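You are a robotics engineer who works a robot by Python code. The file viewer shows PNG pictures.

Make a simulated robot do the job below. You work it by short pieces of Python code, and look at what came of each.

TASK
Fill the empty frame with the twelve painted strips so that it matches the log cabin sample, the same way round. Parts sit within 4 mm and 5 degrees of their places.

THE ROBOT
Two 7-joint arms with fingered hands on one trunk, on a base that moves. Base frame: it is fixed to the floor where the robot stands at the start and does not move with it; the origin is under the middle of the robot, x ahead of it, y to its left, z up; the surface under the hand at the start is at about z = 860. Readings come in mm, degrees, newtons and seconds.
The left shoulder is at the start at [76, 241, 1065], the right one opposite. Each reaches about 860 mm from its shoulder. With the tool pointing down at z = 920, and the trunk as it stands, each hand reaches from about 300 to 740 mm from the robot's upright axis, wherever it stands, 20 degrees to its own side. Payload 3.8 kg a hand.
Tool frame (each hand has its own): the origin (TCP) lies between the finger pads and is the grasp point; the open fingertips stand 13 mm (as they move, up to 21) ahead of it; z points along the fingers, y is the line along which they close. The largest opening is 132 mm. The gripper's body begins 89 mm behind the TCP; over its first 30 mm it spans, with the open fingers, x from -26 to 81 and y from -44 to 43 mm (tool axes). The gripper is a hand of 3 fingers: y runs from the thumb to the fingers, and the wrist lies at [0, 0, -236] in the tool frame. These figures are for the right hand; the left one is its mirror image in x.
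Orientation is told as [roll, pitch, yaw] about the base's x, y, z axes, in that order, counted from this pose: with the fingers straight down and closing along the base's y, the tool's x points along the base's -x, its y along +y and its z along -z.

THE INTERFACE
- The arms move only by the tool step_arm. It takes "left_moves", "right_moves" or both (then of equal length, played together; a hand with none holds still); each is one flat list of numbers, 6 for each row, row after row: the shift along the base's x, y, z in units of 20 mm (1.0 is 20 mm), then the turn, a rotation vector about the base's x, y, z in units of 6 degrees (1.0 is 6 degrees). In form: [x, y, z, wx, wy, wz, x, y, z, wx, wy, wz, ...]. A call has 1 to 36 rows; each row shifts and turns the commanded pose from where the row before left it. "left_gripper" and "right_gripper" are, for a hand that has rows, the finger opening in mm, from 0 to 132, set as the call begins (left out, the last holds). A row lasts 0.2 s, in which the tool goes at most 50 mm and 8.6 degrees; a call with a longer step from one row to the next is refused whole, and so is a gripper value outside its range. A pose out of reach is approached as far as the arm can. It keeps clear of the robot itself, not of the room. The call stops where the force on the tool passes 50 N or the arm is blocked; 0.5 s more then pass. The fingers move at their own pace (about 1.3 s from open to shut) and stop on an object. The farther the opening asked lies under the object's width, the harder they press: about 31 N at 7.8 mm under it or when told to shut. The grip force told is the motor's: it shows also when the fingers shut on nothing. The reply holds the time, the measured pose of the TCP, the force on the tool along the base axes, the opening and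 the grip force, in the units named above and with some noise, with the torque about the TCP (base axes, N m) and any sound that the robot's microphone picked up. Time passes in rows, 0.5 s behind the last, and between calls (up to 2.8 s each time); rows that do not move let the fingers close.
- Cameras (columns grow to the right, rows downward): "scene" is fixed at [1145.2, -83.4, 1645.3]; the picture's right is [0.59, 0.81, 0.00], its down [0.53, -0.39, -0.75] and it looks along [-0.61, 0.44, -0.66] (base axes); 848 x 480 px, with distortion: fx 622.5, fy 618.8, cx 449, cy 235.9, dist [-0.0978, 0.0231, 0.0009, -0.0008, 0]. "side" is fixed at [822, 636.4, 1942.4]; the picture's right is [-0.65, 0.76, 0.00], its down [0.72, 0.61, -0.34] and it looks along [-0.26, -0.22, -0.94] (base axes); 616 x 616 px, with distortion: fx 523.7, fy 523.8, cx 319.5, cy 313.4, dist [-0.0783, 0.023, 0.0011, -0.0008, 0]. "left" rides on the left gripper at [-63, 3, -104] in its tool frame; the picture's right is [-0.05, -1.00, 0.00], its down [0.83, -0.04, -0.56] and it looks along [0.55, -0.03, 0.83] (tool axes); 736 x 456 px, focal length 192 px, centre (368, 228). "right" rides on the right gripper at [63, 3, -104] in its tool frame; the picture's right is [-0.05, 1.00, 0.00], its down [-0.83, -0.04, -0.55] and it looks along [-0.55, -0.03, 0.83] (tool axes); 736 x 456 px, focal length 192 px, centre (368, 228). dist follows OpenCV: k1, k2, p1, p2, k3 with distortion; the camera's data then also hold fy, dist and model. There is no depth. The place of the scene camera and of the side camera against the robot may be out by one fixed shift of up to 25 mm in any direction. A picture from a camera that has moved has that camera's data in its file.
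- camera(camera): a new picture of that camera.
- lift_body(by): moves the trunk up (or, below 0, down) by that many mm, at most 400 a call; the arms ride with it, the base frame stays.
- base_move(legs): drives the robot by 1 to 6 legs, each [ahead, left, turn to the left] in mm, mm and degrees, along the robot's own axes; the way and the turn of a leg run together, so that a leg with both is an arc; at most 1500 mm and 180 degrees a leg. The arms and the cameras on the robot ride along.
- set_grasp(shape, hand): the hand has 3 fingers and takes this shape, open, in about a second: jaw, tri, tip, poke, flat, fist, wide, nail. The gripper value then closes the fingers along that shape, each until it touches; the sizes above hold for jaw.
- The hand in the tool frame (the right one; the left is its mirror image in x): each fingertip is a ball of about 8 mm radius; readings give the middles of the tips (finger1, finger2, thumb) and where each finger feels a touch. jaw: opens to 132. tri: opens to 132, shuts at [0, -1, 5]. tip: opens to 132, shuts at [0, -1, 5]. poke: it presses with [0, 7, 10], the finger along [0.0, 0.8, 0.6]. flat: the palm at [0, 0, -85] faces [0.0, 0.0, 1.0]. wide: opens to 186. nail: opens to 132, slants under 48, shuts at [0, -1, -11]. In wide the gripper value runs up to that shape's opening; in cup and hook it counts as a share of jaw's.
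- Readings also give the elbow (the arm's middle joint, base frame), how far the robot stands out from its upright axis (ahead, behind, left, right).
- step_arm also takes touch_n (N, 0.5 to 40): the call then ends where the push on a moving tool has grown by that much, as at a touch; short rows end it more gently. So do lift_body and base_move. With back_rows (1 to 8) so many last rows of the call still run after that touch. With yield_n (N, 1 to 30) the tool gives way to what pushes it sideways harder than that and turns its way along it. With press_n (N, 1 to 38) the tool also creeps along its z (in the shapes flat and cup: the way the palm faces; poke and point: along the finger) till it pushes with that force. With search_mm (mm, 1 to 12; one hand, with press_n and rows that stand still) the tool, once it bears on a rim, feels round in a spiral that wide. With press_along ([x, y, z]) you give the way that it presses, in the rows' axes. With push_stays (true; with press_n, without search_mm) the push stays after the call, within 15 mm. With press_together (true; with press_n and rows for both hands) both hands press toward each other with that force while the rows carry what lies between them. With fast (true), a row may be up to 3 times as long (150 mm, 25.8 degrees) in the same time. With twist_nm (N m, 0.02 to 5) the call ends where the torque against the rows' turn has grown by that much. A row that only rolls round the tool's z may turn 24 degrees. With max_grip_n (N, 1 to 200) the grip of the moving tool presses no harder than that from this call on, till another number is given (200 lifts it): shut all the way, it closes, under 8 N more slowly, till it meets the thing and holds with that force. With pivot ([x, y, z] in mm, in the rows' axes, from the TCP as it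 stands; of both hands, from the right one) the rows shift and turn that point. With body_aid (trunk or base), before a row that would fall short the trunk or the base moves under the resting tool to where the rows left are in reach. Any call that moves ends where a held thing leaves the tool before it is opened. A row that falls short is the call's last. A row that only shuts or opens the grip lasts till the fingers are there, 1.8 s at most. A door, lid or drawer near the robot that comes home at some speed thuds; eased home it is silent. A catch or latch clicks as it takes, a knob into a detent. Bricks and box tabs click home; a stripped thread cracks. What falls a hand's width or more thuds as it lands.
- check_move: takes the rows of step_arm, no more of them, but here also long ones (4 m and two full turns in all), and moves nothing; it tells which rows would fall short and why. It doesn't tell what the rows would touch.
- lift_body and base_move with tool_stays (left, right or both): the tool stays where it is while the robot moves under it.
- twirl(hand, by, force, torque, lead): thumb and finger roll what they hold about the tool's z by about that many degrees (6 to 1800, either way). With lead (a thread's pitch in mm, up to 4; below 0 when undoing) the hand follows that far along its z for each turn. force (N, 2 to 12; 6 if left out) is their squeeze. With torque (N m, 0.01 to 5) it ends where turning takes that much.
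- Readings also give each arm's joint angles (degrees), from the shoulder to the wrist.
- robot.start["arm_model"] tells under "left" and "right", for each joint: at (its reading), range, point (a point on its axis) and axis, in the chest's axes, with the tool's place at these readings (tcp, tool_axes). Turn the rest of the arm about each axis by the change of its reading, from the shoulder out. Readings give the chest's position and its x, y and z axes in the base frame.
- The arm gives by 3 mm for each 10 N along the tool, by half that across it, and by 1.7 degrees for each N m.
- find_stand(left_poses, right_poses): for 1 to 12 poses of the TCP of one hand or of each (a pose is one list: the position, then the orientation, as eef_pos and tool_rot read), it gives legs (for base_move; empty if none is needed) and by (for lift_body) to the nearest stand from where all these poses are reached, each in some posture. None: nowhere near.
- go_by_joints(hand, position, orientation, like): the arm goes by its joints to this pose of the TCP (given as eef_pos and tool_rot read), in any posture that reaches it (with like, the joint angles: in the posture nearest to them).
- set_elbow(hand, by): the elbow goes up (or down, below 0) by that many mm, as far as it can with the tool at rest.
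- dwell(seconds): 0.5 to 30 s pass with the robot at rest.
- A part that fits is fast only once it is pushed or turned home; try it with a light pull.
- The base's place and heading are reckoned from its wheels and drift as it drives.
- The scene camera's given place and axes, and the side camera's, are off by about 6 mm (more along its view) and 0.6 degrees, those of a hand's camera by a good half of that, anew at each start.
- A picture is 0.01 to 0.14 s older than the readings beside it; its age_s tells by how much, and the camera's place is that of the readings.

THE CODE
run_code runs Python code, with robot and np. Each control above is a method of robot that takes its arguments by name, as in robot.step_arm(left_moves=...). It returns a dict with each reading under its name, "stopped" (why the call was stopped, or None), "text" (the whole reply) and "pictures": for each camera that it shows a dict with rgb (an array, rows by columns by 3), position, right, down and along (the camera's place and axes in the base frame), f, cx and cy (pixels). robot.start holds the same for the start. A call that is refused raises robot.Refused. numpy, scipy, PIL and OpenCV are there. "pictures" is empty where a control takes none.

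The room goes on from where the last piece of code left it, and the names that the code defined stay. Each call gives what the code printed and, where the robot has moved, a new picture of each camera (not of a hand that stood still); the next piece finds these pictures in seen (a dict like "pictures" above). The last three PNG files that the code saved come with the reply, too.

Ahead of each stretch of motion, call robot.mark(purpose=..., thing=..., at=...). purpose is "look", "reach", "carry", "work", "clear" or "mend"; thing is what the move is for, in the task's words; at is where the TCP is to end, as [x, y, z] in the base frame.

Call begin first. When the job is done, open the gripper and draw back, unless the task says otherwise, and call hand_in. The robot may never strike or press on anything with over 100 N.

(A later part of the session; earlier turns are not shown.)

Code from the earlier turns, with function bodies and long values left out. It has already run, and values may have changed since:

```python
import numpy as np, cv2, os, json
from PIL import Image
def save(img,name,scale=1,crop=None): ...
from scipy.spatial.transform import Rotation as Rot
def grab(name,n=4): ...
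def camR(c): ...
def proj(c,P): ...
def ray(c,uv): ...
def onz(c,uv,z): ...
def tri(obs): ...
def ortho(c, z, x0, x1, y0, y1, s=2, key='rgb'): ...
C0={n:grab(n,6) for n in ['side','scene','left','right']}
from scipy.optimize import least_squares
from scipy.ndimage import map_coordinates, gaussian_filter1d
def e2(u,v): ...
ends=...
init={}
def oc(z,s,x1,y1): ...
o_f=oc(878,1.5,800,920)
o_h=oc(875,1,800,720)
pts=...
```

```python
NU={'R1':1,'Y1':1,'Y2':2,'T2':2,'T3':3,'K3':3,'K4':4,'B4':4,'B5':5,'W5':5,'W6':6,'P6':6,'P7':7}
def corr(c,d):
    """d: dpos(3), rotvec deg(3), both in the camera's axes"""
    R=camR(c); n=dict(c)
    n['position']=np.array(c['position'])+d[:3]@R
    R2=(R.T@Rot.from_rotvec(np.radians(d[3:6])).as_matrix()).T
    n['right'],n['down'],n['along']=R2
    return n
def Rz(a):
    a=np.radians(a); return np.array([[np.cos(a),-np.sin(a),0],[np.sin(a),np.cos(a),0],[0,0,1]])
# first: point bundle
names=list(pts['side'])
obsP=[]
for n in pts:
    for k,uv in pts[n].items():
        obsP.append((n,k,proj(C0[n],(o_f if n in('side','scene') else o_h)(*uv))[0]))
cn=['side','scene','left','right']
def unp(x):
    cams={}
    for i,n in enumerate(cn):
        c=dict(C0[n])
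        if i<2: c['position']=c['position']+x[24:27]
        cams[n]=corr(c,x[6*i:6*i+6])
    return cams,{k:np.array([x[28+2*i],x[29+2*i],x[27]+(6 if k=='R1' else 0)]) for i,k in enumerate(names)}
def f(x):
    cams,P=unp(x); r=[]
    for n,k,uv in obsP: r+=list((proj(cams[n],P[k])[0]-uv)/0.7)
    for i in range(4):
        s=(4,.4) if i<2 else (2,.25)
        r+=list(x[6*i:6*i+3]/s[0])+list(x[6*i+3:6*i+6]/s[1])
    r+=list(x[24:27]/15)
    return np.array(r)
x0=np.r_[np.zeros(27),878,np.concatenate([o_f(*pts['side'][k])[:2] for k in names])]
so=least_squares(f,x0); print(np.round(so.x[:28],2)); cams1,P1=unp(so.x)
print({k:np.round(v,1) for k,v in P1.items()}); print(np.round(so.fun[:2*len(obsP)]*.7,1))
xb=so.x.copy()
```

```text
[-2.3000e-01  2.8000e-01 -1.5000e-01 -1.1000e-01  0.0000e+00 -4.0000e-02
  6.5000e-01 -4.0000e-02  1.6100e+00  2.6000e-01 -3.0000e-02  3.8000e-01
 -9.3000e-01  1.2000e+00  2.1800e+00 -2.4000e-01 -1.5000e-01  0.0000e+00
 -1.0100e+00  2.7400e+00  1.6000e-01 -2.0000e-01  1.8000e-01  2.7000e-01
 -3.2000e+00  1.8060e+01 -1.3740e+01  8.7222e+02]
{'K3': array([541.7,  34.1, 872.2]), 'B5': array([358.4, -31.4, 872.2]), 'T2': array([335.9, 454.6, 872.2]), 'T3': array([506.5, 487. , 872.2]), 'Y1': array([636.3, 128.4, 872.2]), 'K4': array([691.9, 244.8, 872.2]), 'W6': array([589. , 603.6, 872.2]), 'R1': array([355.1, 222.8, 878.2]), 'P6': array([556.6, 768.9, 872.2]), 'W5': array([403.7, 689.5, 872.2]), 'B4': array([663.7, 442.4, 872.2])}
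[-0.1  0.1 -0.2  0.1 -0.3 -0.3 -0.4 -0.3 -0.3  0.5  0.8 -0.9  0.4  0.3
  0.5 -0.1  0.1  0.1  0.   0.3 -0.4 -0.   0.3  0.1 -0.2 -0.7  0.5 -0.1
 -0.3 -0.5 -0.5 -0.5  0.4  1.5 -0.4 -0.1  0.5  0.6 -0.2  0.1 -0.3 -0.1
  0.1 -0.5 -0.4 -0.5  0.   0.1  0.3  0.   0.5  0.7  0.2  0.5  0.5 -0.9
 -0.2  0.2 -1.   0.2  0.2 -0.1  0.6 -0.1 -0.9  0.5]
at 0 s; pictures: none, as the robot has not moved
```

```python
SG=np.array([[-1,-1],[1,-1],[1,1],[-1,1]],float)
def box_corners(ctop,R,L,W,H):
    t=np.c_[SG*[L/2,W/2],np.zeros(4)]; b=t-[0,0,H]
    return np.r_[t,b]@R.T+ctop
# edges: (i,j,faceA,faceB); faces 0..3 sides (between corner i and i+1), 4 top, 5 bottom
BE=[(i,(i+1)%4,i,4) for i in range(4)]+[(4+i,4+(i+1)%4,i,5) for i in range(4)]+[(i,i+4,i,(i-1)%4) for i in range(4)]
FN=np.array([[0,-1,0],[1,0,0],[0,1,0],[-1,0,0],[0,0,1],[0,0,-1]],float); FP=[0,1,2,3,0,4]
def vis_edges(c,K,R):
    vis=[(c['position']-K[FP[f]])@(R@FN[f])>0 for f in range(6)]
    return [(i,j,vis[a]!=vis[b]) for i,j,a,b in BE if vis[a] or vis[b]]
def occl(cp,P,boxes,eps=0.6):
    """P hidden by any box (ctop,R,L,W,H)?"""
    out=np.zeros(len(P),bool)
    for ct,R,L,W,H in boxes:
        o=(cp-ct)@R; d=(P-cp)@R; d[np.abs(d)<1e-9]=1e-9
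        lo=np.array([-L/2+eps,-W/2+eps,-H+eps]); hi=np.array([L/2-eps,W/2-eps,-eps])
        t1=(lo-o)/d; t2=(hi-o)/d
        tn=np.minimum(t1,t2).max(1); tf=np.maximum(t1,t2).min(1)
        out|=(tn<tf)&(tn<1)&(tf>0)
    return out
def find_edge(img,uv,nrm,r,minc=10):
    s=np.arange(-r-2,r+2.01,0.25); tg=np.c_[-nrm[:,1],nrm[:,0]]
    prof=0
    for t in(-1,0,1):
        Q=uv[:,None,:]+s[None,:,None]*nrm[:,None,:]+t*tg[:,None,:]
        prof=prof+np.stack([map_coordinates(img[...,k],[Q[...,1],Q[...,0]],order=1,mode='nearest') for k in range(3)],-1)/3
    g=np.linalg.norm(gaussian_filter1d(prof,2.2,axis=1,order=1),axis=2)*4
    gw=g*np.exp(-.5*(s/(r*1.0))**2)[None]
    ispk=np.zeros_like(g,bool); ispk[:,1:-1]=(g[:,1:-1]>=g[:,:-2])&(g[:,1:-1]>g[:,2:]); ispk&=(np.abs(s)<=r)[None]
    gw=np.where(ispk,gw,0); i=np.clip(gw.argmax(1),1,len(s)-2); a=np.arange(len(uv))
    y0,y1,y2=g[a,i-1],g[a,i],g[a,i+1]; den=y0-2*y1+y2; den[np.abs(den)<1e-9]=-1e-9
    off=s[i]+0.25*np.clip(.5*(y0-y2)/den,-1,1)
    return off,(gw[a,i]>0)&(y1>minc),y1
def segdist(p,a,b):
    d=b-a; t=np.clip(((p-a)@d)/max(d@d,1e-9),0,1); return np.linalg.norm(p-(a+t[:,None]*d),axis=1)
def sample_edges(c,K,edges,boxes,r,step=3,minsep=2.5,mask=None,minc=10):
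    """returns (i,j,t,uv_found,normal)"""
    out=[]; H,W=c['rgb'].shape[:2]
    if ((K-c['position'])@c['along']).min()<15: return out
    Kp=proj(c,K)
    for e in edges:
        i,j=e[:2]; l=np.linalg.norm(Kp[i]-Kp[j])
        if l<7: continue
        n=int(min(max((l-5)//step,1),40)); t=np.linspace(2.5/l,1-2.5/l,n) if n>1 else np.array([.5])
        P=K[i]+t[:,None]*(K[j]-K[i]); uv=proj(c,P); d=proj(c,P+0.01*(K[j]-K[i]))-uv; d/=np.linalg.norm(d,axis=1)[:,None]; nr=np.c_[-d[:,1],d[:,0]]
        ok=(uv[:,0]>4)&(uv[:,0]<W-5)&(uv[:,1]>4)&(uv[:,1]<H-5)&~occl(c['position'],P,boxes)
        for e2_ in edges:
            if e2_ is not e: ok&=segdist(uv,Kp[e2_[0]],Kp[e2_[1]])>minsep*0.95
        if mask is not None: ok&=~mask[np.clip(uv[:,1].round().astype(int),0,H-1),np.clip(uv[:,0].round().astype(int),0,W-1)]
        if not ok.any(): continue
        off,g,_=find_edge(c['imf'],uv[ok],nr[ok],r,minc)
        for tt,u,nn,o,gg in zip(t[ok],uv[ok],nr[ok],off,g):
            if gg: out.append((i,j,tt,*(u+o*nn),*nn))
    return out
def edge_res(c,K,Sm):
    i=Sm[:,0].astype(int);j=Sm[:,1].astype(int)
    P=K[i]+Sm[:,2:3]*(K[j]-K[i])
    return ((proj(c,P)-Sm[:,3:5])*Sm[:,5:7]).sum(1)
def frame_K(fx,fy,fa,hi,ho,zt,zf,zr):
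    R=Rz(fa); K=[]
    for h,z in((ho,zr),(ho,zt),(hi,zr),(hi,zf)): K.append(np.c_[SG*h,np.full(4,z)])
    return np.concatenate(K)@R.T+[fx,fy,0]
def frame_edges(c,K,fa):
    R=Rz(fa); E=[]
    for i in range(4):
        j=(i+1)%4; n=R@FN[i]
        E.append((i,j)); E.append((8+i,8+j))
        if (c['position']-K[i])@n>0: E.append((4+i,4+j))
        if (c['position']-K[8+i])@n<0: E.append((12+i,12+j))
    return E
def draw(c,items,scale=3,crop=None,samples=None):
    im=cv2.resize(c['rgb'],None,fx=scale,fy=scale,interpolation=cv2.INTER_CUBIC)
    for K,E,col in items:
        if ((K-c['position'])@c['along']).min()<15: continue
        for e in E:
            p=(proj(c,np.linspace(K[e[0]],K[e[1]],6))+.5)*scale-.5
            cv2.polylines(im,[np.round(p*16).astype(np.int32)],False,col,1,cv2.LINE_AA,4)
    if samples is not None:
        for s in samples: cv2.circle(im,tuple(np.round(((np.array(s[3:5])+.5)*scale-.5)).astype(int).tolist()),1,(255,0,0),-1)
    if crop: im=im[int(crop[1]*scale):int(crop[3]*scale),int(crop[0]*scale):int(crop[2]*scale)]
    return im
def polymask(shape,polys):
    m=np.zeros(shape[:2],np.uint8)
    for p in polys: cv2.fillPoly(m,[np.array(p,np.int32)],1)
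    return m>0
masks={'right':polymask((456,736),[[(465,175),(505,172),(560,225),(565,456),(450,456),(460,215)],[(245,200),(282,200),(320,360),(215,380),(215,255)]]),
'left':polymask((456,736),[[(462,202),(505,200),(545,260),(545,456),(440,456)]]),
'side':polymask((616,616),[[(215,120),(245,115),(260,155),(242,165),(225,145)]]),'scene':None}
SN=list(init)+['R1']
# params: cams 24, shift 3, [zt,H,W,U,gap], frame [fx,fy,fa,hi,ho,df,dr], strips
sp=[]
for k in SN:
    if k in P1: p=[*P1[k][:2],init[k][2] if k in init else 11]
    else: p=[init[k][0]+1,init[k][1]+20,init[k][2]]
    sp+=p
x=np.r_[xb[:27],[854,18,29,30,1],[355,222.8,11,106,126,6,14],sp]
def model(x):
    cams,_=unp(np.r_[x[:27],np.zeros(60)])
    zt,H,W,U,gap=x[27:32]; fx,fy,fa,hi,ho,df,dr=x[32:39]; B={}
    for i,k in enumerate(SN):
        p=x[39+3*i:42+3*i]; B[k]=(np.array([p[0],p[1],zt+H+(df if k=='R1' else 0)]),Rz(p[2]),W+(NU[k]-1)*U,W,H)
    return cams,B,frame_K(fx,fy,fa,hi,ho,zt,zt+df,zt+dr)
for it,r in enumerate([3,2.5,2,1.5,1.5]):
    cams,B,FK=model(x); Sm={}
    for n in cn:
        for k in SN:
            K=box_corners(*B[k]); s=sample_edges(cams[n],K,vis_edges(cams[n],K,B[k][1]),[B[q] for q in B if q!=k],r,mask=masks[n])
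            if s: Sm[n,k]=np.array(s)
        Sm[n,'F']=np.array(sample_edges(cams[n],FK,frame_edges(cams[n],FK,x[34]),[],r,mask=masks[n],minc=6))
    def f(x):
        cams,B,FK=model(x); Ks={k:box_corners(*B[k]) for k in B}; Ks['F']=FK
        r=[edge_res(cams[n],Ks[k],s)/0.5 for (n,k),s in Sm.items()]
        pr=[]
        for i in range(4):
            s=(4,.4) if i<2 else (2,.25)
            pr+=list(x[6*i:6*i+3]/s[0])+list(x[6*i+3:6*i+6]/s[1])
        pr+=list(x[24:27]/15)+[x[31]-1]
        r=np.concatenate(r); r=np.sign(r)*np.sqrt(np.log1p(r*r))
        return np.r_[r,pr]
    so=least_squares(f,x,max_nfev=8); x=so.x
    print(it,len(so.fun),np.round(np.sqrt(np.mean(so.fun**2)),3),np.round(x[24:39],2))
np.set_printoptions(suppress=True,linewidth=160)
print(np.round(x[:24].reshape(4,6),2))
for i,k in enumerate(SN): print(k,np.round(x[39+3*i:42+3*i],1))
x_start=x.copy()
cams,B,FK=model(x)
def items(c,B,FK,fa): return [(box_corners(*B[k]),vis_edges(c,box_corners(*B[k]),B[k][1]),(0,255,0)) for k in B]+[(FK,frame_edges(c,FK,fa),(0,255,255))]
Image.fromarray(draw(cams['scene'],items(cams['scene'],B,FK,x[34]),3,(120,150,660,430))).save('a.png')
Image.fromarray(draw(cams['right'],items(cams['right'],B,FK,x[34]),3,(230,0,736,280))).save('b.png')
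Image.fromarray(draw(cams['left'],items(cams['left'],B,FK,x[34]),3,(160,0,680,220))).save('c.png')
```

```text
0 2668 0.65 [  2.68  23.61  -9.99 852.1   16.37  29.51  30.28   1.   354.66 223.55
  11.64 104.89 128.17  11.01  11.65]
1 2359 0.549 [ -3.56  22.55 -11.1  854.13  16.41  29.33  30.1    1.   353.87 223.61
  11.72 104.97 127.43   9.93  12.64]
2 2348 0.502 [ -4.13  22.36 -11.12 854.45  16.38  29.33  30.09   1.   353.74 223.48
  11.72 104.93 127.38   9.83  12.62]
3 2324 0.466 [ -5.38  21.9  -11.36 854.78  16.37  29.33  30.05   1.   353.73 223.5
  11.7  104.86 127.34   9.75  12.53]
4 2321 0.466 [ -5.56  21.94 -11.4  854.75  16.36  29.33  30.05   1.   353.75 223.55
  11.7  104.85 127.35   9.76  12.51]
[[ 3.43  1.85 -2.5  -0.03 -0.24 -0.34]
 [-2.3   2.88  0.54  0.28 -0.02  0.27]
 [ 1.48 -2.09  1.86 -0.87 -0.28 -0.17]
 [ 1.01  1.01 -2.83 -0.38  0.01 -0.01]]
P6 [551.5 773.   99.9]
Y2 [502.2 713.9 106.1]
W5 [399.2 693.4 108.4]
W6 [586.1 607.1  10.1]
T2 [331.7 456.2 -12. ]
T3 [503.4 489.5 -14.2]
B4 [661.6 444.5   9.4]
P7 [552.  317.1 111.3]
K4 [693.8 247.8  46. ]
Y1 [634.8 129.8   7. ]
K3 [540.1  34.8  14.7]
B5 [357.1 -30.8  84.3]
R1 [354.5 223.7  11.7]
at 0 s; pictures: a.png, b.png, c.png
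```

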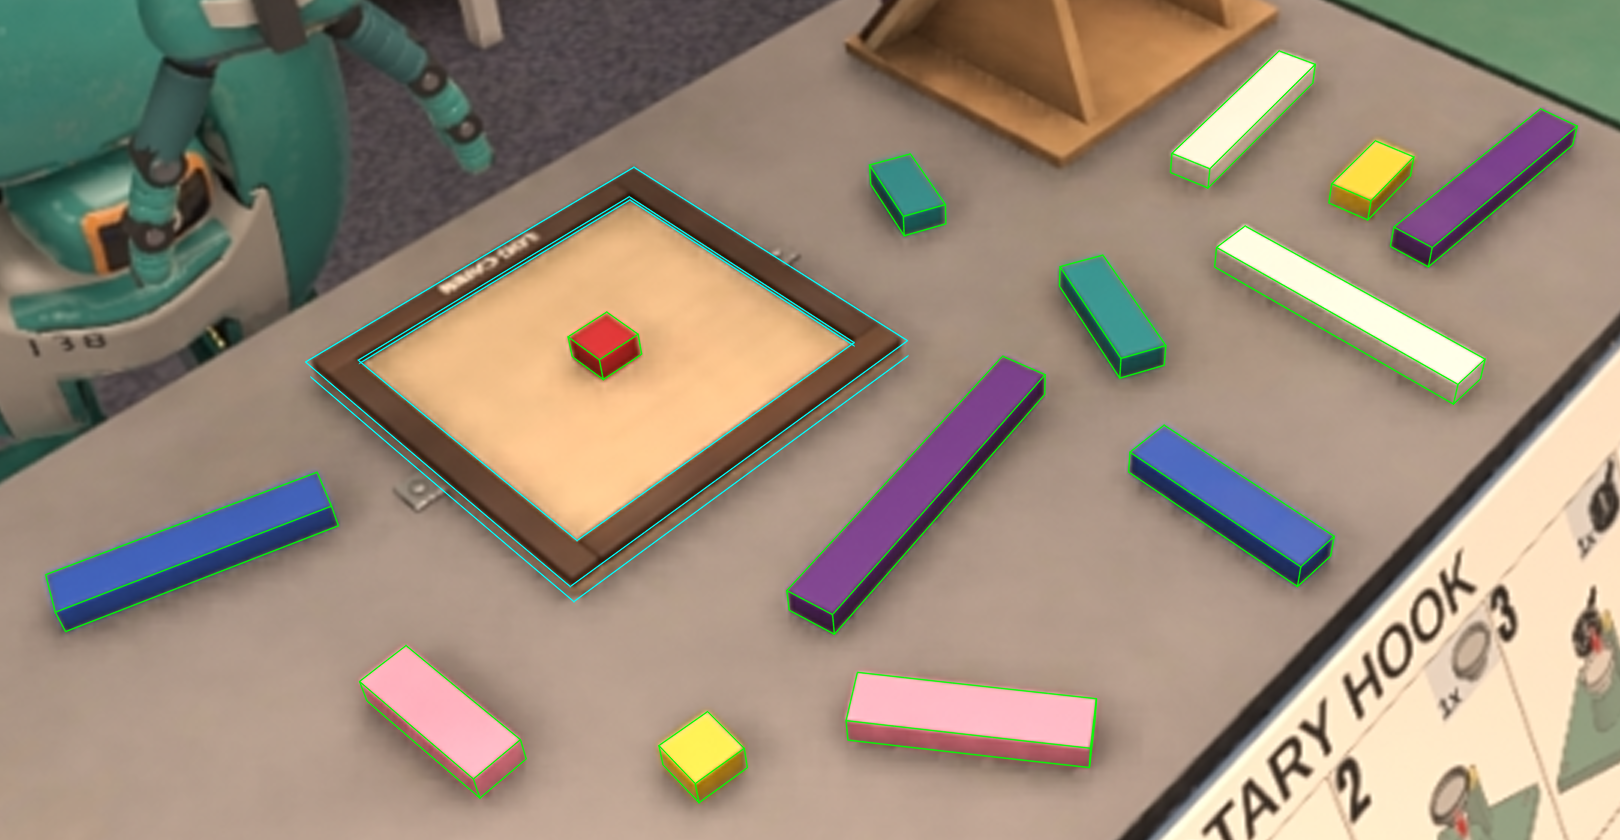

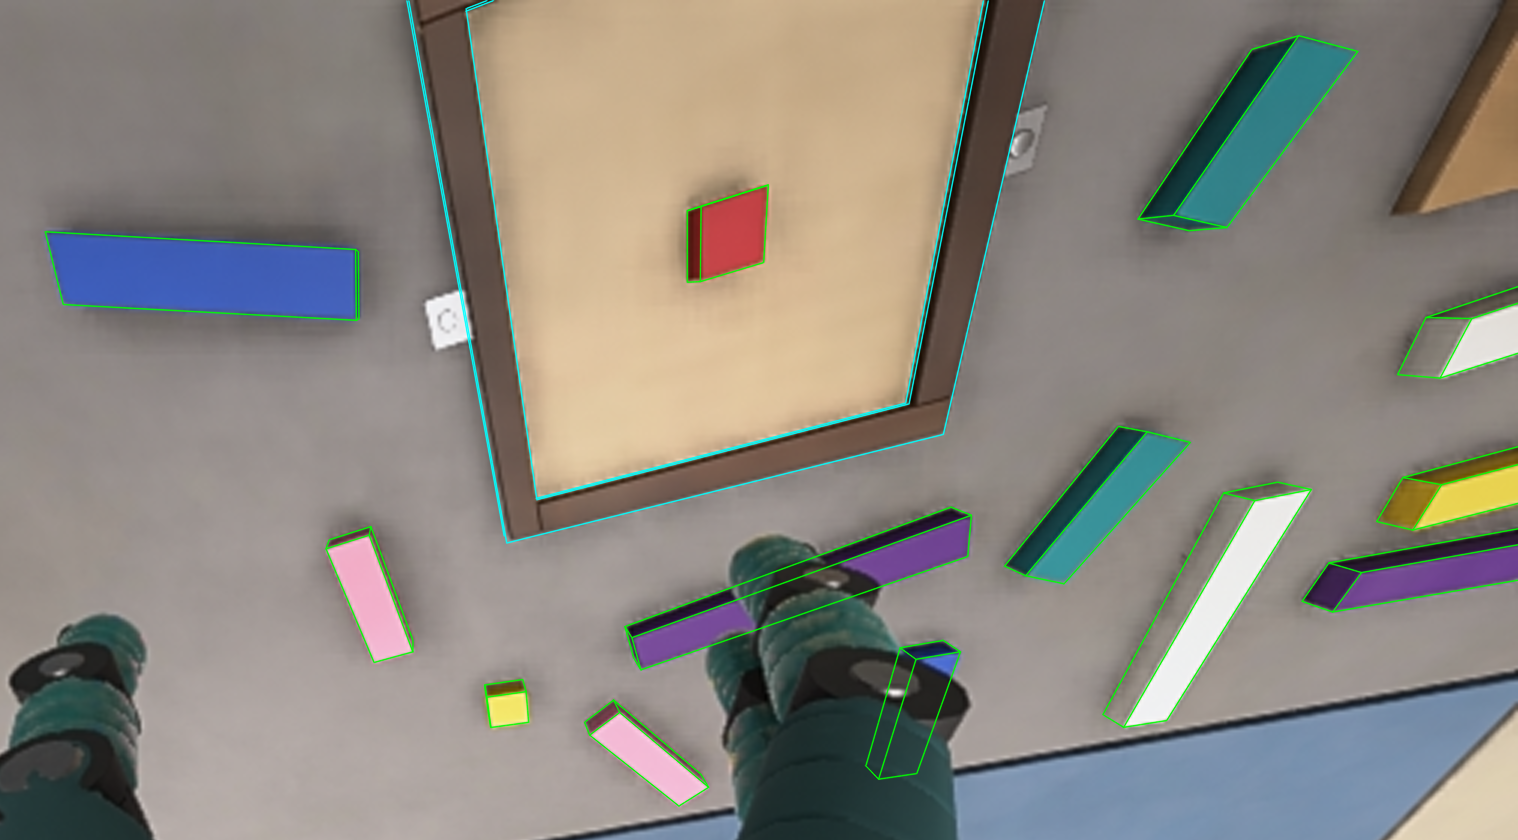

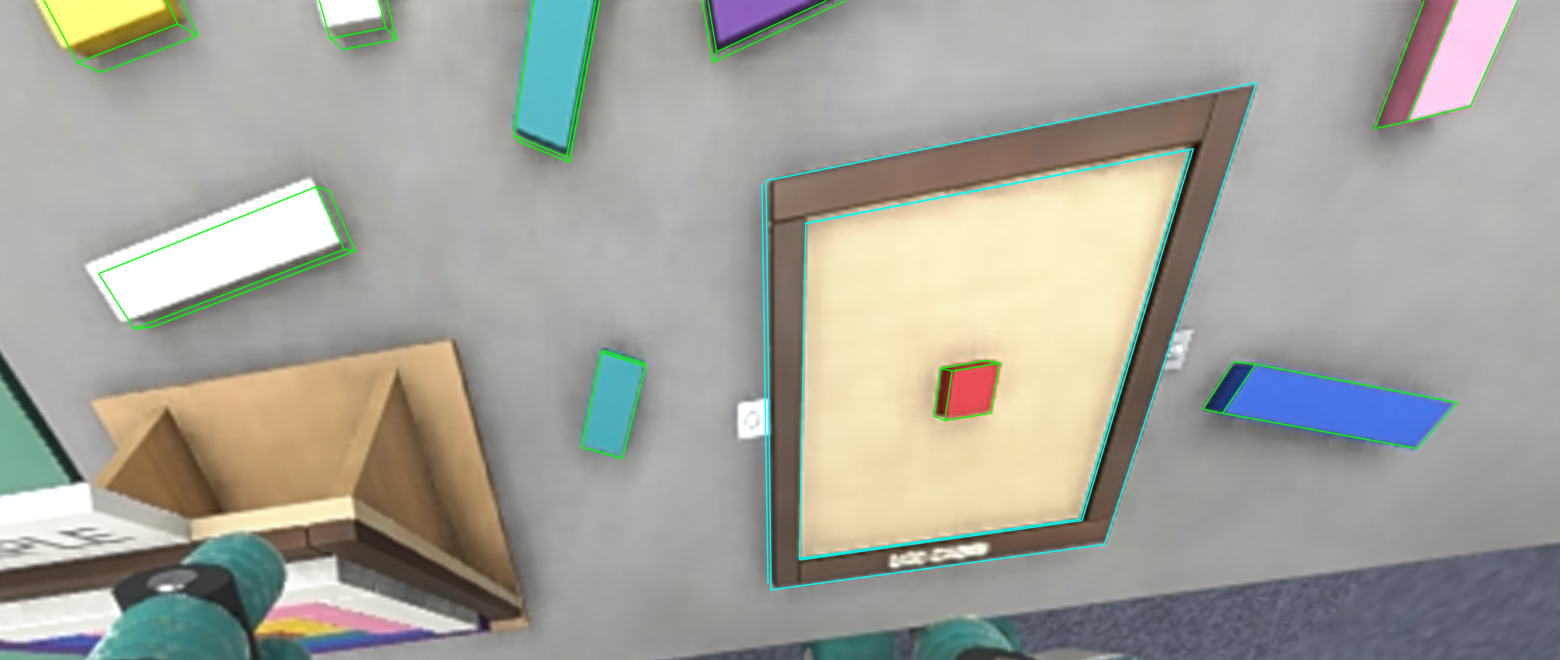

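```python
def frame_edges(c,K,fa):
    R=Rz(fa); E=[]
    for i in range(4):
        j=(i+1)%4; n=R@FN[i]
        E.append((i,j))
        if (c['position']-K[8+i])@n<0: E.append((12+i,12+j))
        else: E.append((8+i,8+j))
    return E
x=x_start.copy(); x[32:39]=[354,223.6,11.7,106.5,126.5,6,14]; x[12:18]=xb[12:18]
x=np.r_[x,1,1]
def model(x):
    cams,_=unp(np.r_[x[:27],np.zeros(60)])
    cams['left']['f']=cams['left']['f']*x[-2]; cams['right']['f']=cams['right']['f']*x[-1]
    zt,H,W,U,gap=x[27:32]; fx,fy,fa,hi,ho,df,dr=x[32:39]; B={}
    for i,k in enumerate(SN):
        p=x[39+3*i:42+3*i]; B[k]=(np.array([p[0],p[1],zt+H+(df if k=='R1' else 0)]),Rz(p[2]),W+(NU[k]-1)*U,W,H)
    return cams,B,frame_K(fx,fy,fa,hi,ho,zt,zt+df,zt+dr)
for it,r in enumerate([4,4,3,2,1.5,1.5]):
    cams,B,FK=model(x); Sm={}
    for n in cn:
        rr=r*(1.6 if n=='left' and it<3 else 1) if n=='left' else min(r,2.5)
        for k in SN:
            K=box_corners(*B[k]); s=sample_edges(cams[n],K,vis_edges(cams[n],K,B[k][1]),[B[q] for q in B if q!=k],rr,mask=masks[n])
            if s: Sm[n,k]=np.array(s)
        Sm[n,'F']=np.array(sample_edges(cams[n],FK,frame_edges(cams[n],FK,x[34]),[],rr,mask=masks[n],minc=6))
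    sc=[2,1.5,1,.6,.5,.5][it]
    def f(x):
        cams,B,FK=model(x); Ks={k:box_corners(*B[k]) for k in B}; Ks['F']=FK
        r=[edge_res(cams[n],Ks[k],s)/sc for (n,k),s in Sm.items()]
        pr=[]
        for i in range(4):
            s=(4,.4) if i<2 else (2,.25)
            pr+=list(x[6*i:6*i+3]/s[0])+list(x[6*i+3:6*i+6]/s[1])
        pr+=list(x[24:27]/15)+[x[31]-1]+list((x[-2:]-1)/0.01)
        r=np.concatenate(r); r=np.sign(r)*np.sqrt(np.log1p(r*r))*0.5
        return np.r_[r,pr]
    so=least_squares(f,x,max_nfev=12,x_scale='jac'); x=so.x
    print(it,len(so.fun),np.round(np.sqrt(np.mean(so.fun**2)),3),np.round(x[24:39],2),x[-2:])
print(np.round(x[:24].reshape(4,6),2))
for i,k in enumerate(SN): print(k,np.round(x[39+3*i:42+3*i],1))
x_start=x.copy()
cams,B,FK=model(x)
Image.fromarray(draw(cams['scene'],items(cams['scene'],B,FK,x[34]),6,(215,195,430,355))).save('a.png')
Image.fromarray(draw(cams['right'],items(cams['right'],B,FK,x[34]),3,(230,0,736,280))).save('b.png')
Image.fromarray(draw(cams['left'],items(cams['left'],B,FK,x[34]),3,(160,0,680,220))).save('c.png')
```

```text
0 2738 0.133 [ -4.27  20.06  -8.48 854.64  16.24  29.38  30.15   1.   355.03 223.8   11.52 105.43 126.88   8.66  11.96] [1.01360314 0.99565326]
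1 2718 0.15 [ -5.7   19.27  -8.91 856.36  16.32  29.18  30.1    1.   355.06 223.47  11.53 105.18 126.61   8.66  11.96] [1.01360489 0.99449644]
2 2713 0.182 [ -7.27  18.79 -10.02 857.09  16.31  29.17  30.05   1.   354.83 223.17  11.55 105.09 126.46   8.6   12.06] [1.01269339 0.99409424]
3 2708 0.218 [ -8.3   18.48 -10.88 857.63  16.3   29.18  30.02   1.   354.68 222.86  11.56 105.04 126.35   8.63  12.28] [1.01052103 0.99456333]
4 2703 0.236 [ -8.38  18.38 -11.06 857.81  16.29  29.18  30.01   1.   354.76 222.78  11.56 105.04 126.33   8.63  12.37] [1.00946489 0.99496908]
5 2703 0.235 [ -8.52  18.37 -11.09 857.84  16.29  29.18  30.     1.   354.75 222.78  11.56 105.04 126.33   8.62  12.38] [1.00946084 0.99496993]
[[ 1.43  1.21 -1.83 -0.2  -0.2  -0.11]
 [-1.35  1.4   1.59  0.22  0.11  0.37]
 [-0.08 -0.82  2.94 -0.56  0.22 -0.01]
 [-0.29  2.66 -1.95 -0.27 -0.04  0.17]]
P6 [553.4 769.4  99.7]
Y2 [504.2 711.1 106.3]
W5 [401.6 690.5 108.2]
W6 [587.1 603.8   9.9]
T2 [333.4 454.  -12.2]
T3 [504.5 486.7 -14.1]
B4 [661.9 441.7   9.2]
P7 [552.4 315.2 111. ]
K4 [693.3 245.7  45.8]
Y1 [634.2 128.4   6.7]
K3 [539.6  34.   14.5]
B5 [357.3 -30.7  84.2]
R1 [354.9 222.7  11.7]
at 0 s; pictures: a.png, b.png, c.png
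```

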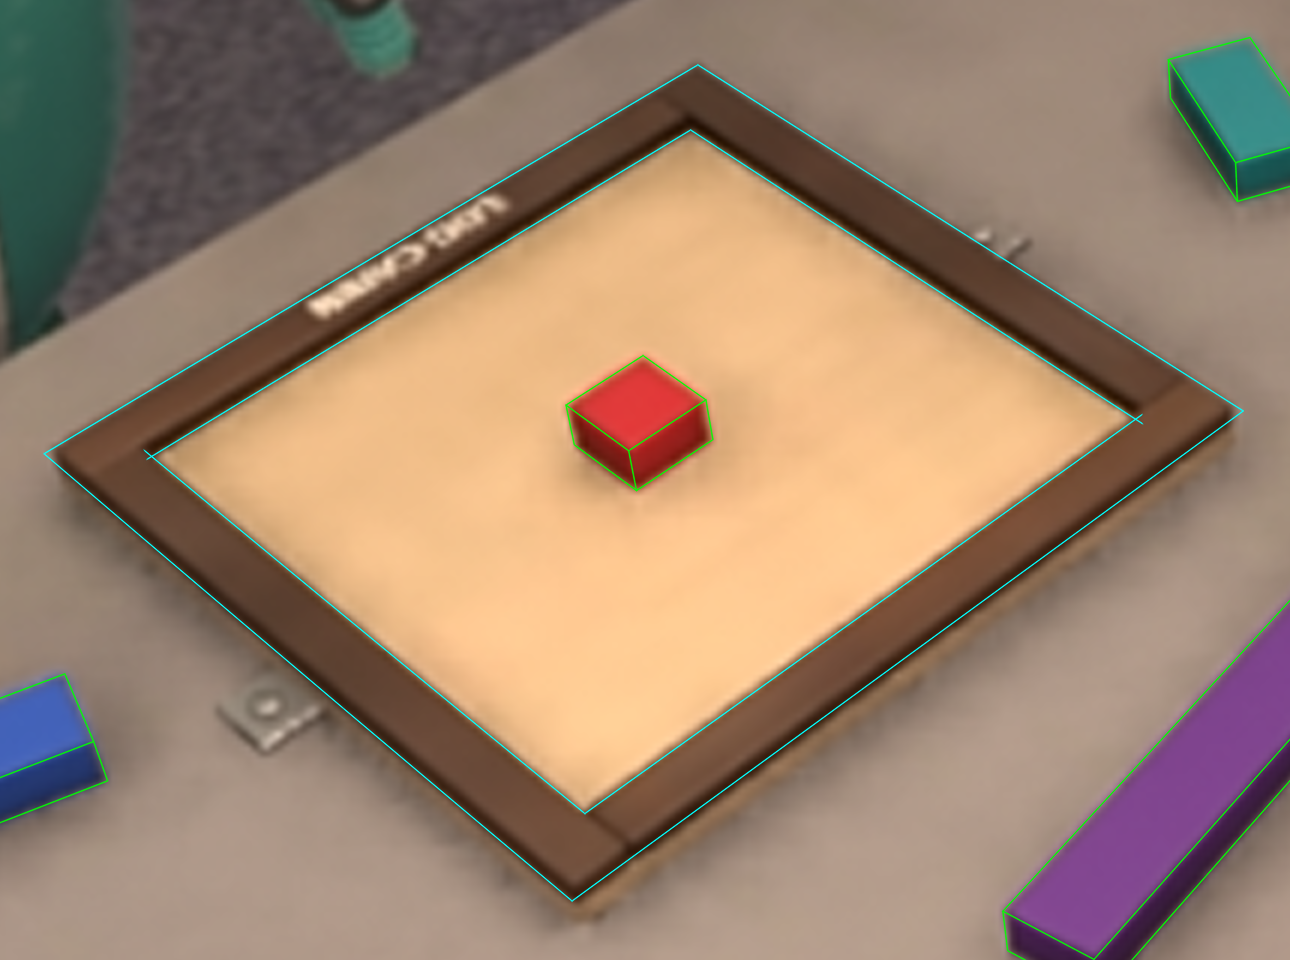

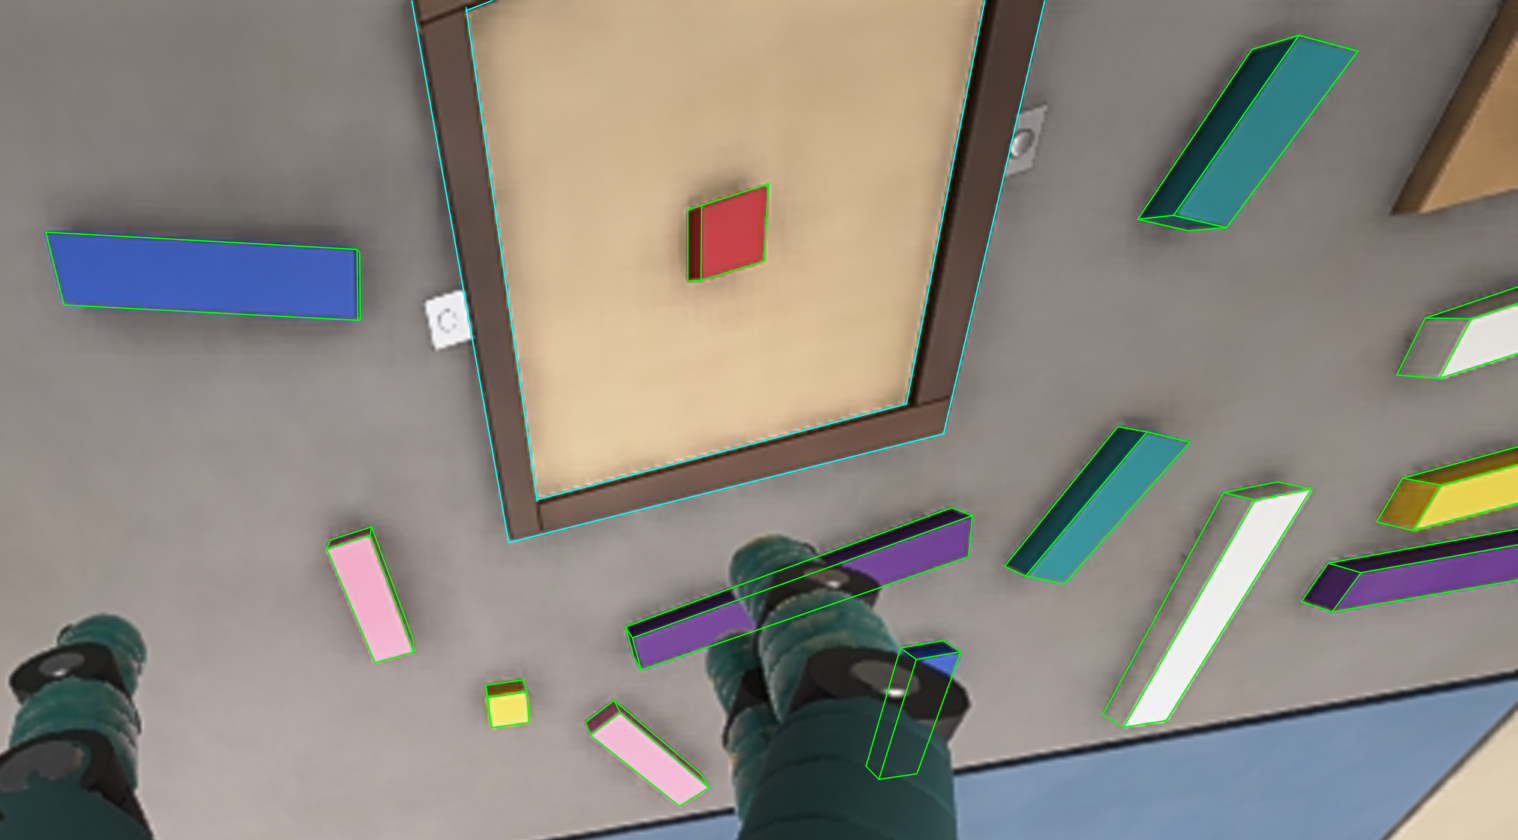

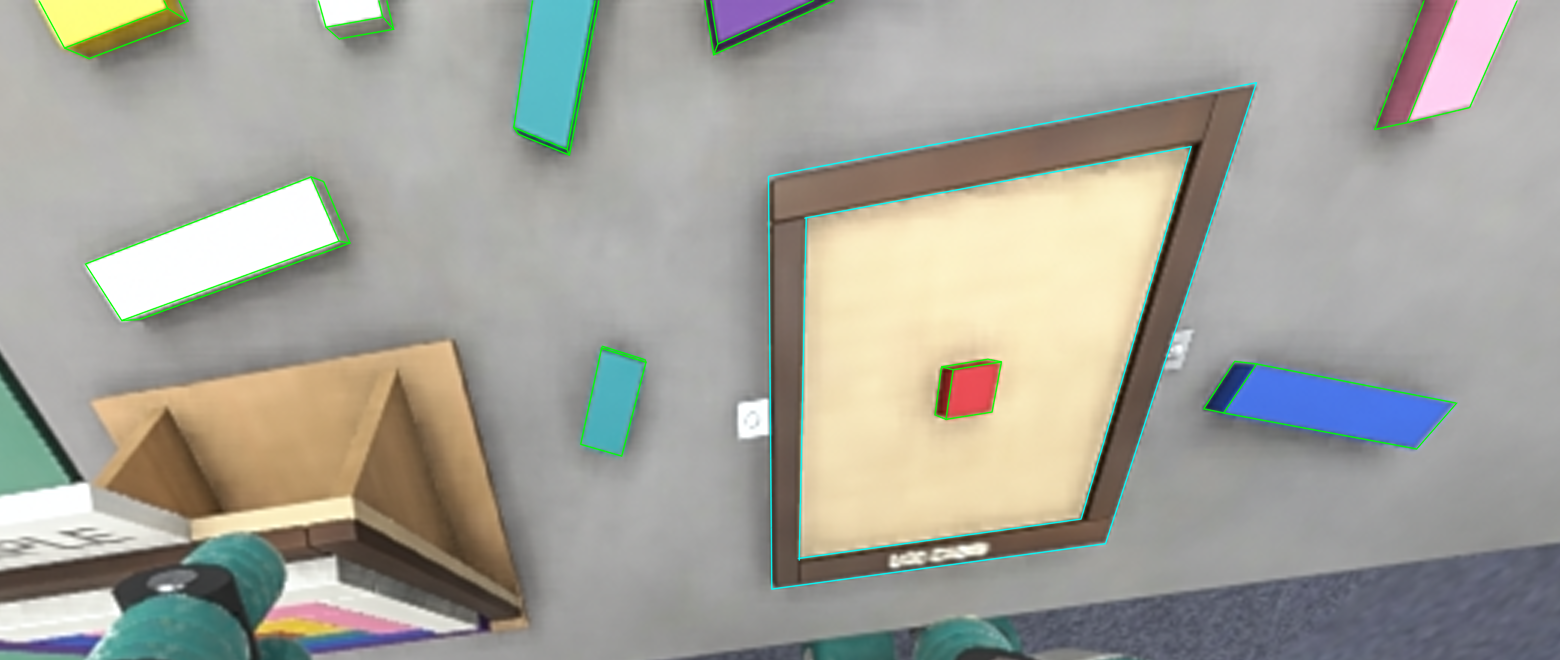

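```python
cl=grab('left',24)
im=cl['imf'][165:225,240:345]
im=cv2.resize(im,None,fx=14,fy=14,interpolation=cv2.INTER_CUBIC)
Image.fromarray(np.clip(im,0,255).astype(np.uint8)).save('a.png')
im=cl['imf'][160:230,70:220]
im=cv2.resize(im,None,fx=10,fy=10,interpolation=cv2.INTER_CUBIC)
Image.fromarray(np.clip(im,0,255).astype(np.uint8)).save('b.png')
def L4(u,v): return np.array([60+(u+.5)/4-.5,90+(v+.5)/4-.5])
def S8(u,v): return np.array([440+(u+.5)/8-.5,220+(v+.5)/8-.5])
for nm,a,b in [('top right back',L4(870,303),S8(72,218)),('top left back',L4(95,420),S8(1085,718)),('white top right front',L4(852,415),S8(215,115)),('purple top left front',L4(250,497),S8(1040,560)),('base near right',L4(1103,476),S8(152,88))]:
    print(nm,tri([(cams['left'],a),(cams['side'],b)]))
print(onz(cams['left'],[L4(1003,93),L4(525,175)],866))
```

```text
top right back (array([ 325.54929092,  550.23020003, 1071.37278098]), [0.21471917751670466, 0.13653579697294543])
top left back (array([ 277.83401268,  795.68531404, 1073.71073744]), [0.629750935224254, 0.45227469450407454])
white top right front (array([ 290.34710526,  560.54667816, 1079.49398359]), [2.4926203360619503, 1.69240436684196])
purple top left front (array([ 250.79561092,  768.11836293, 1072.31886187]), [0.4887282509756656, 0.3711385420489708])
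base near right (array([158.43444865, 517.85738222, 864.84488007]), [0.20663711633822962, 0.2309601252535873])
[[364.2772369  557.14770644 866.        ]
 [315.55811563 801.0050042  866.        ]]
at 0 s; pictures: a.png, b.png
```

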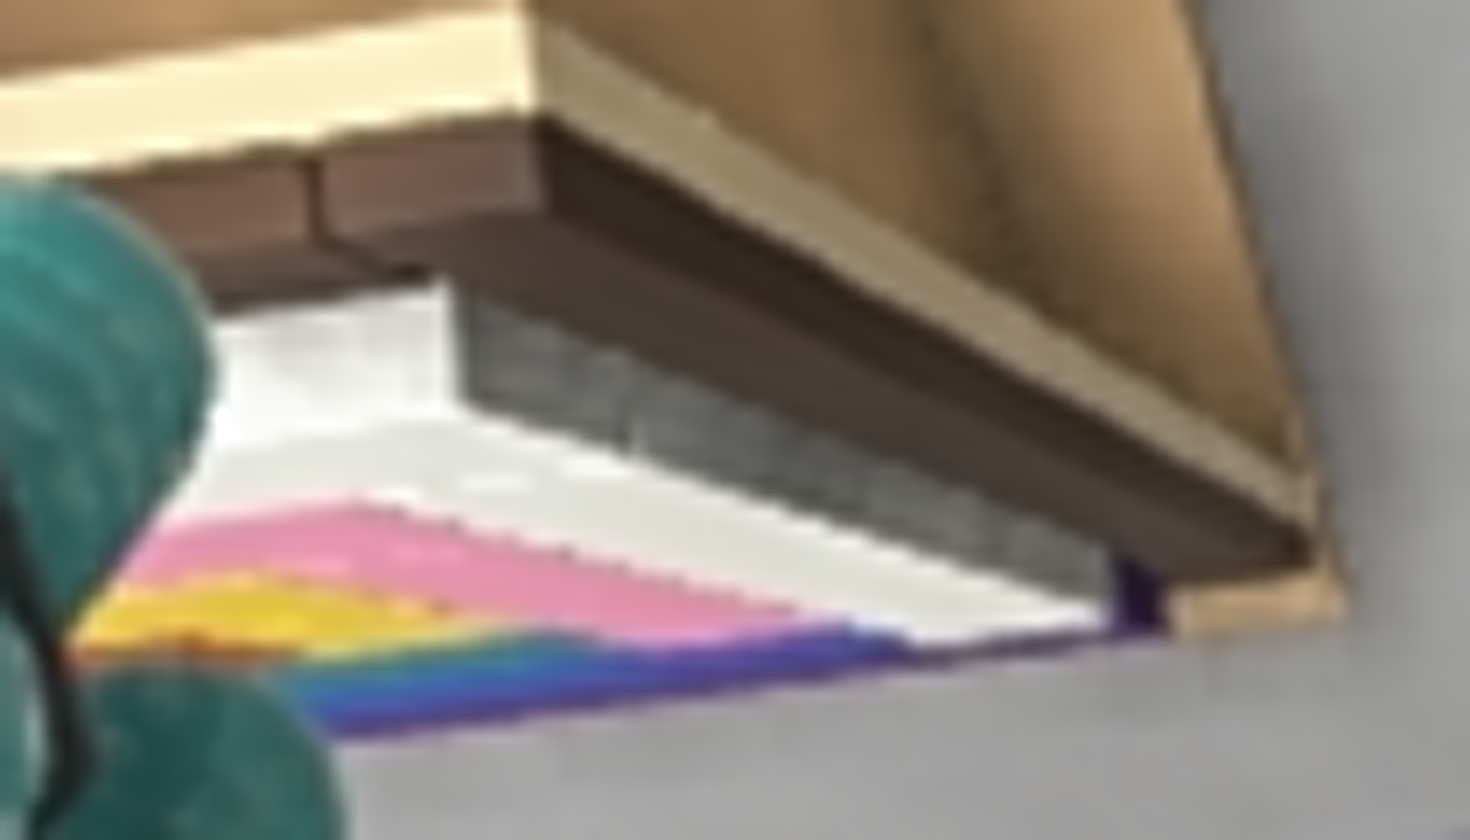

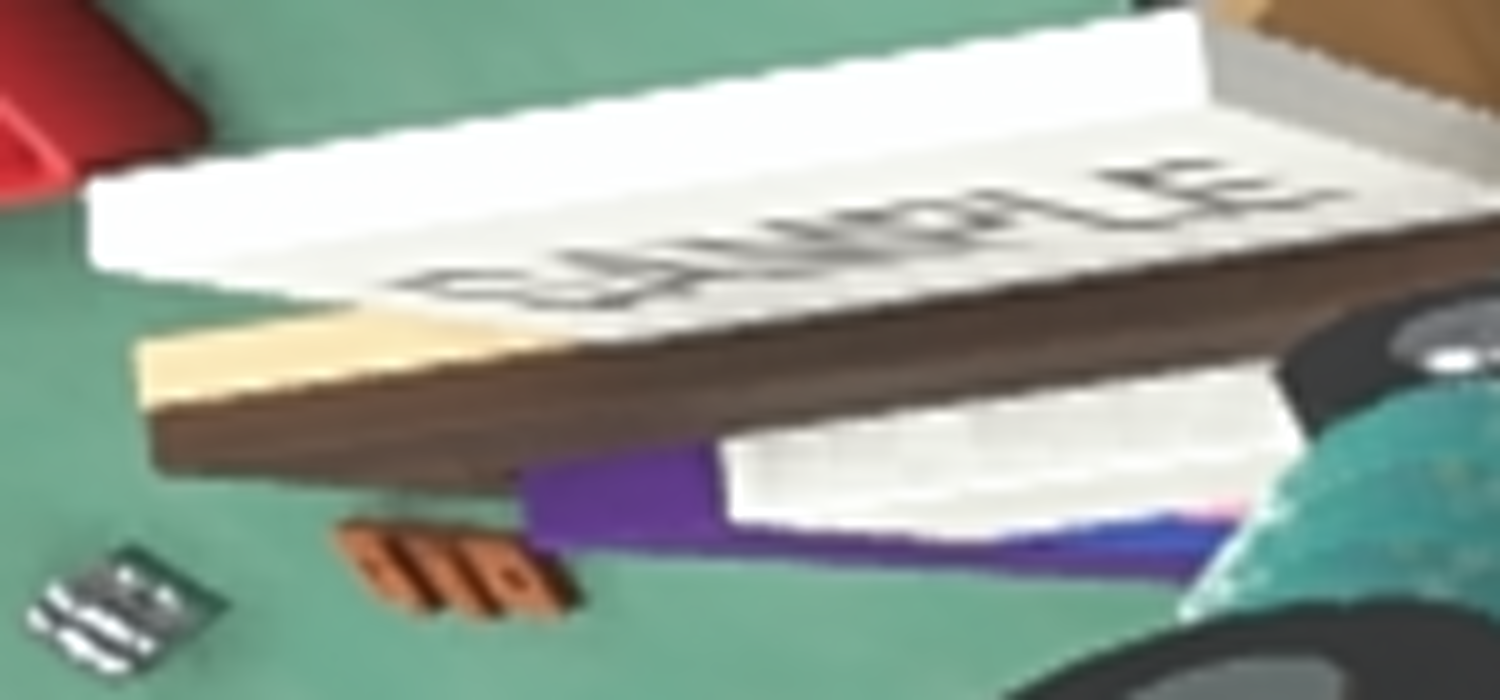

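```python
A0=11.56
def T(p): # base -> table coords
    return (np.atleast_2d(p)@Rz(A0))
def Tb(p): return np.array(p,float)@Rz(A0).T
for nm,a,b in [('label right',L4(520,283),S8(330,362)),('label left',L4(75,352),S8(832,608))]:
    p,e=tri([(cams['left'],a),(cams['side'],b)]); print(nm,p,T(p),e)
print('table edge',T(onz(cams['side'],[(142,69),(200,95),(430,200),(583,270)],858)))
print('table edge',T(onz(cams['scene'],[(0,382),(110,318),(400,152)],858)))
save(C0['scene']['rgb'],'a.png',4,(0,0,320,340))
save(C0['side']['rgb'],'b.png',4,(160,0,490,230))
save(C0['left']['rgb'],'c.png',4,(400,170,736,400))
ST={k:x_start[39+3*i:42+3*i].copy() for i,k in enumerate(SN)}
for k in ST: print(k,np.round(T([*ST[k][:2],0])[0,:2]),round(ST[k][2]-A0,1))
def pose(k,yaw,z=885): return [float(ST[k][0]),float(ST[k][1]),z,0,0,float(yaw)]
Lp=[pose('Y2',16),pose('T2',-102),pose('T3',-104),pose('B4',-81),pose('W5',18),pose('W6',-80),pose('P6',10),[355,223,890,0,0,11],[337,311,890,0,0,-79],[443,241,890,0,0,11]]
Rp=[pose('Y1',97),pose('K3',104),pose('K4',136),pose('B5',-6),pose('P7',111),[267,205,890,0,0,101],[373,135,890,0,0,101]]
print(robot.find_stand(left_poses=Lp,right_poses=Rp)['text'])
print(robot.find_stand(left_poses=Lp)['text'])
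print(robot.find_stand(right_poses=Rp)['text'])
```

```text
label right [ 336.64222675  618.11820368 1105.6288978 ] [[ 453.68074948  538.11883455 1105.6288978 ]] [0.05159431005603755, 0.029013881771176718]
label left [ 314.35366355  734.32216078 1107.81585269] [[ 455.13087684  656.432134   1107.81585269]] [0.18293812547548094, 0.10933790716595522]
table edge [[ 207.71042868 -470.00571027  858.        ]
 [ 209.74402849 -278.22662852  858.        ]
 [ 212.71970767  382.50167254  858.        ]
 [ 206.68395705  768.87774003  858.        ]]
table edge [[ 208.3294414  -357.05424175  858.        ]
 [ 210.65594292 -171.17662717  858.        ]
 [ 216.02604038  514.93753147  858.        ]]
P6 [696. 643.] 88.1
Y2 [636. 596.] 94.7
W5 [532. 596.] 96.6
W6 [696. 474.] -1.6
T2 [418. 378.] -23.8
T3 [592. 376.] -25.7
B4 [737. 300.] -2.3
P7 [604. 198.] 99.4
K4 [729. 102.] 34.3
Y1 [647.  -1.] -4.8
K3 [535. -75.] 3.0
B5 [ 344. -102.] 72.7
R1 [392. 147.] 0.1
legs: None
by: None
legs: [[75.0, 300.0, 0.0]]
by: 100.0
legs: [[0.0, 0.0, 60.0]]
by: -200.0
at 0 s; pictures: scene, side, a.png, b.png, c.png
```

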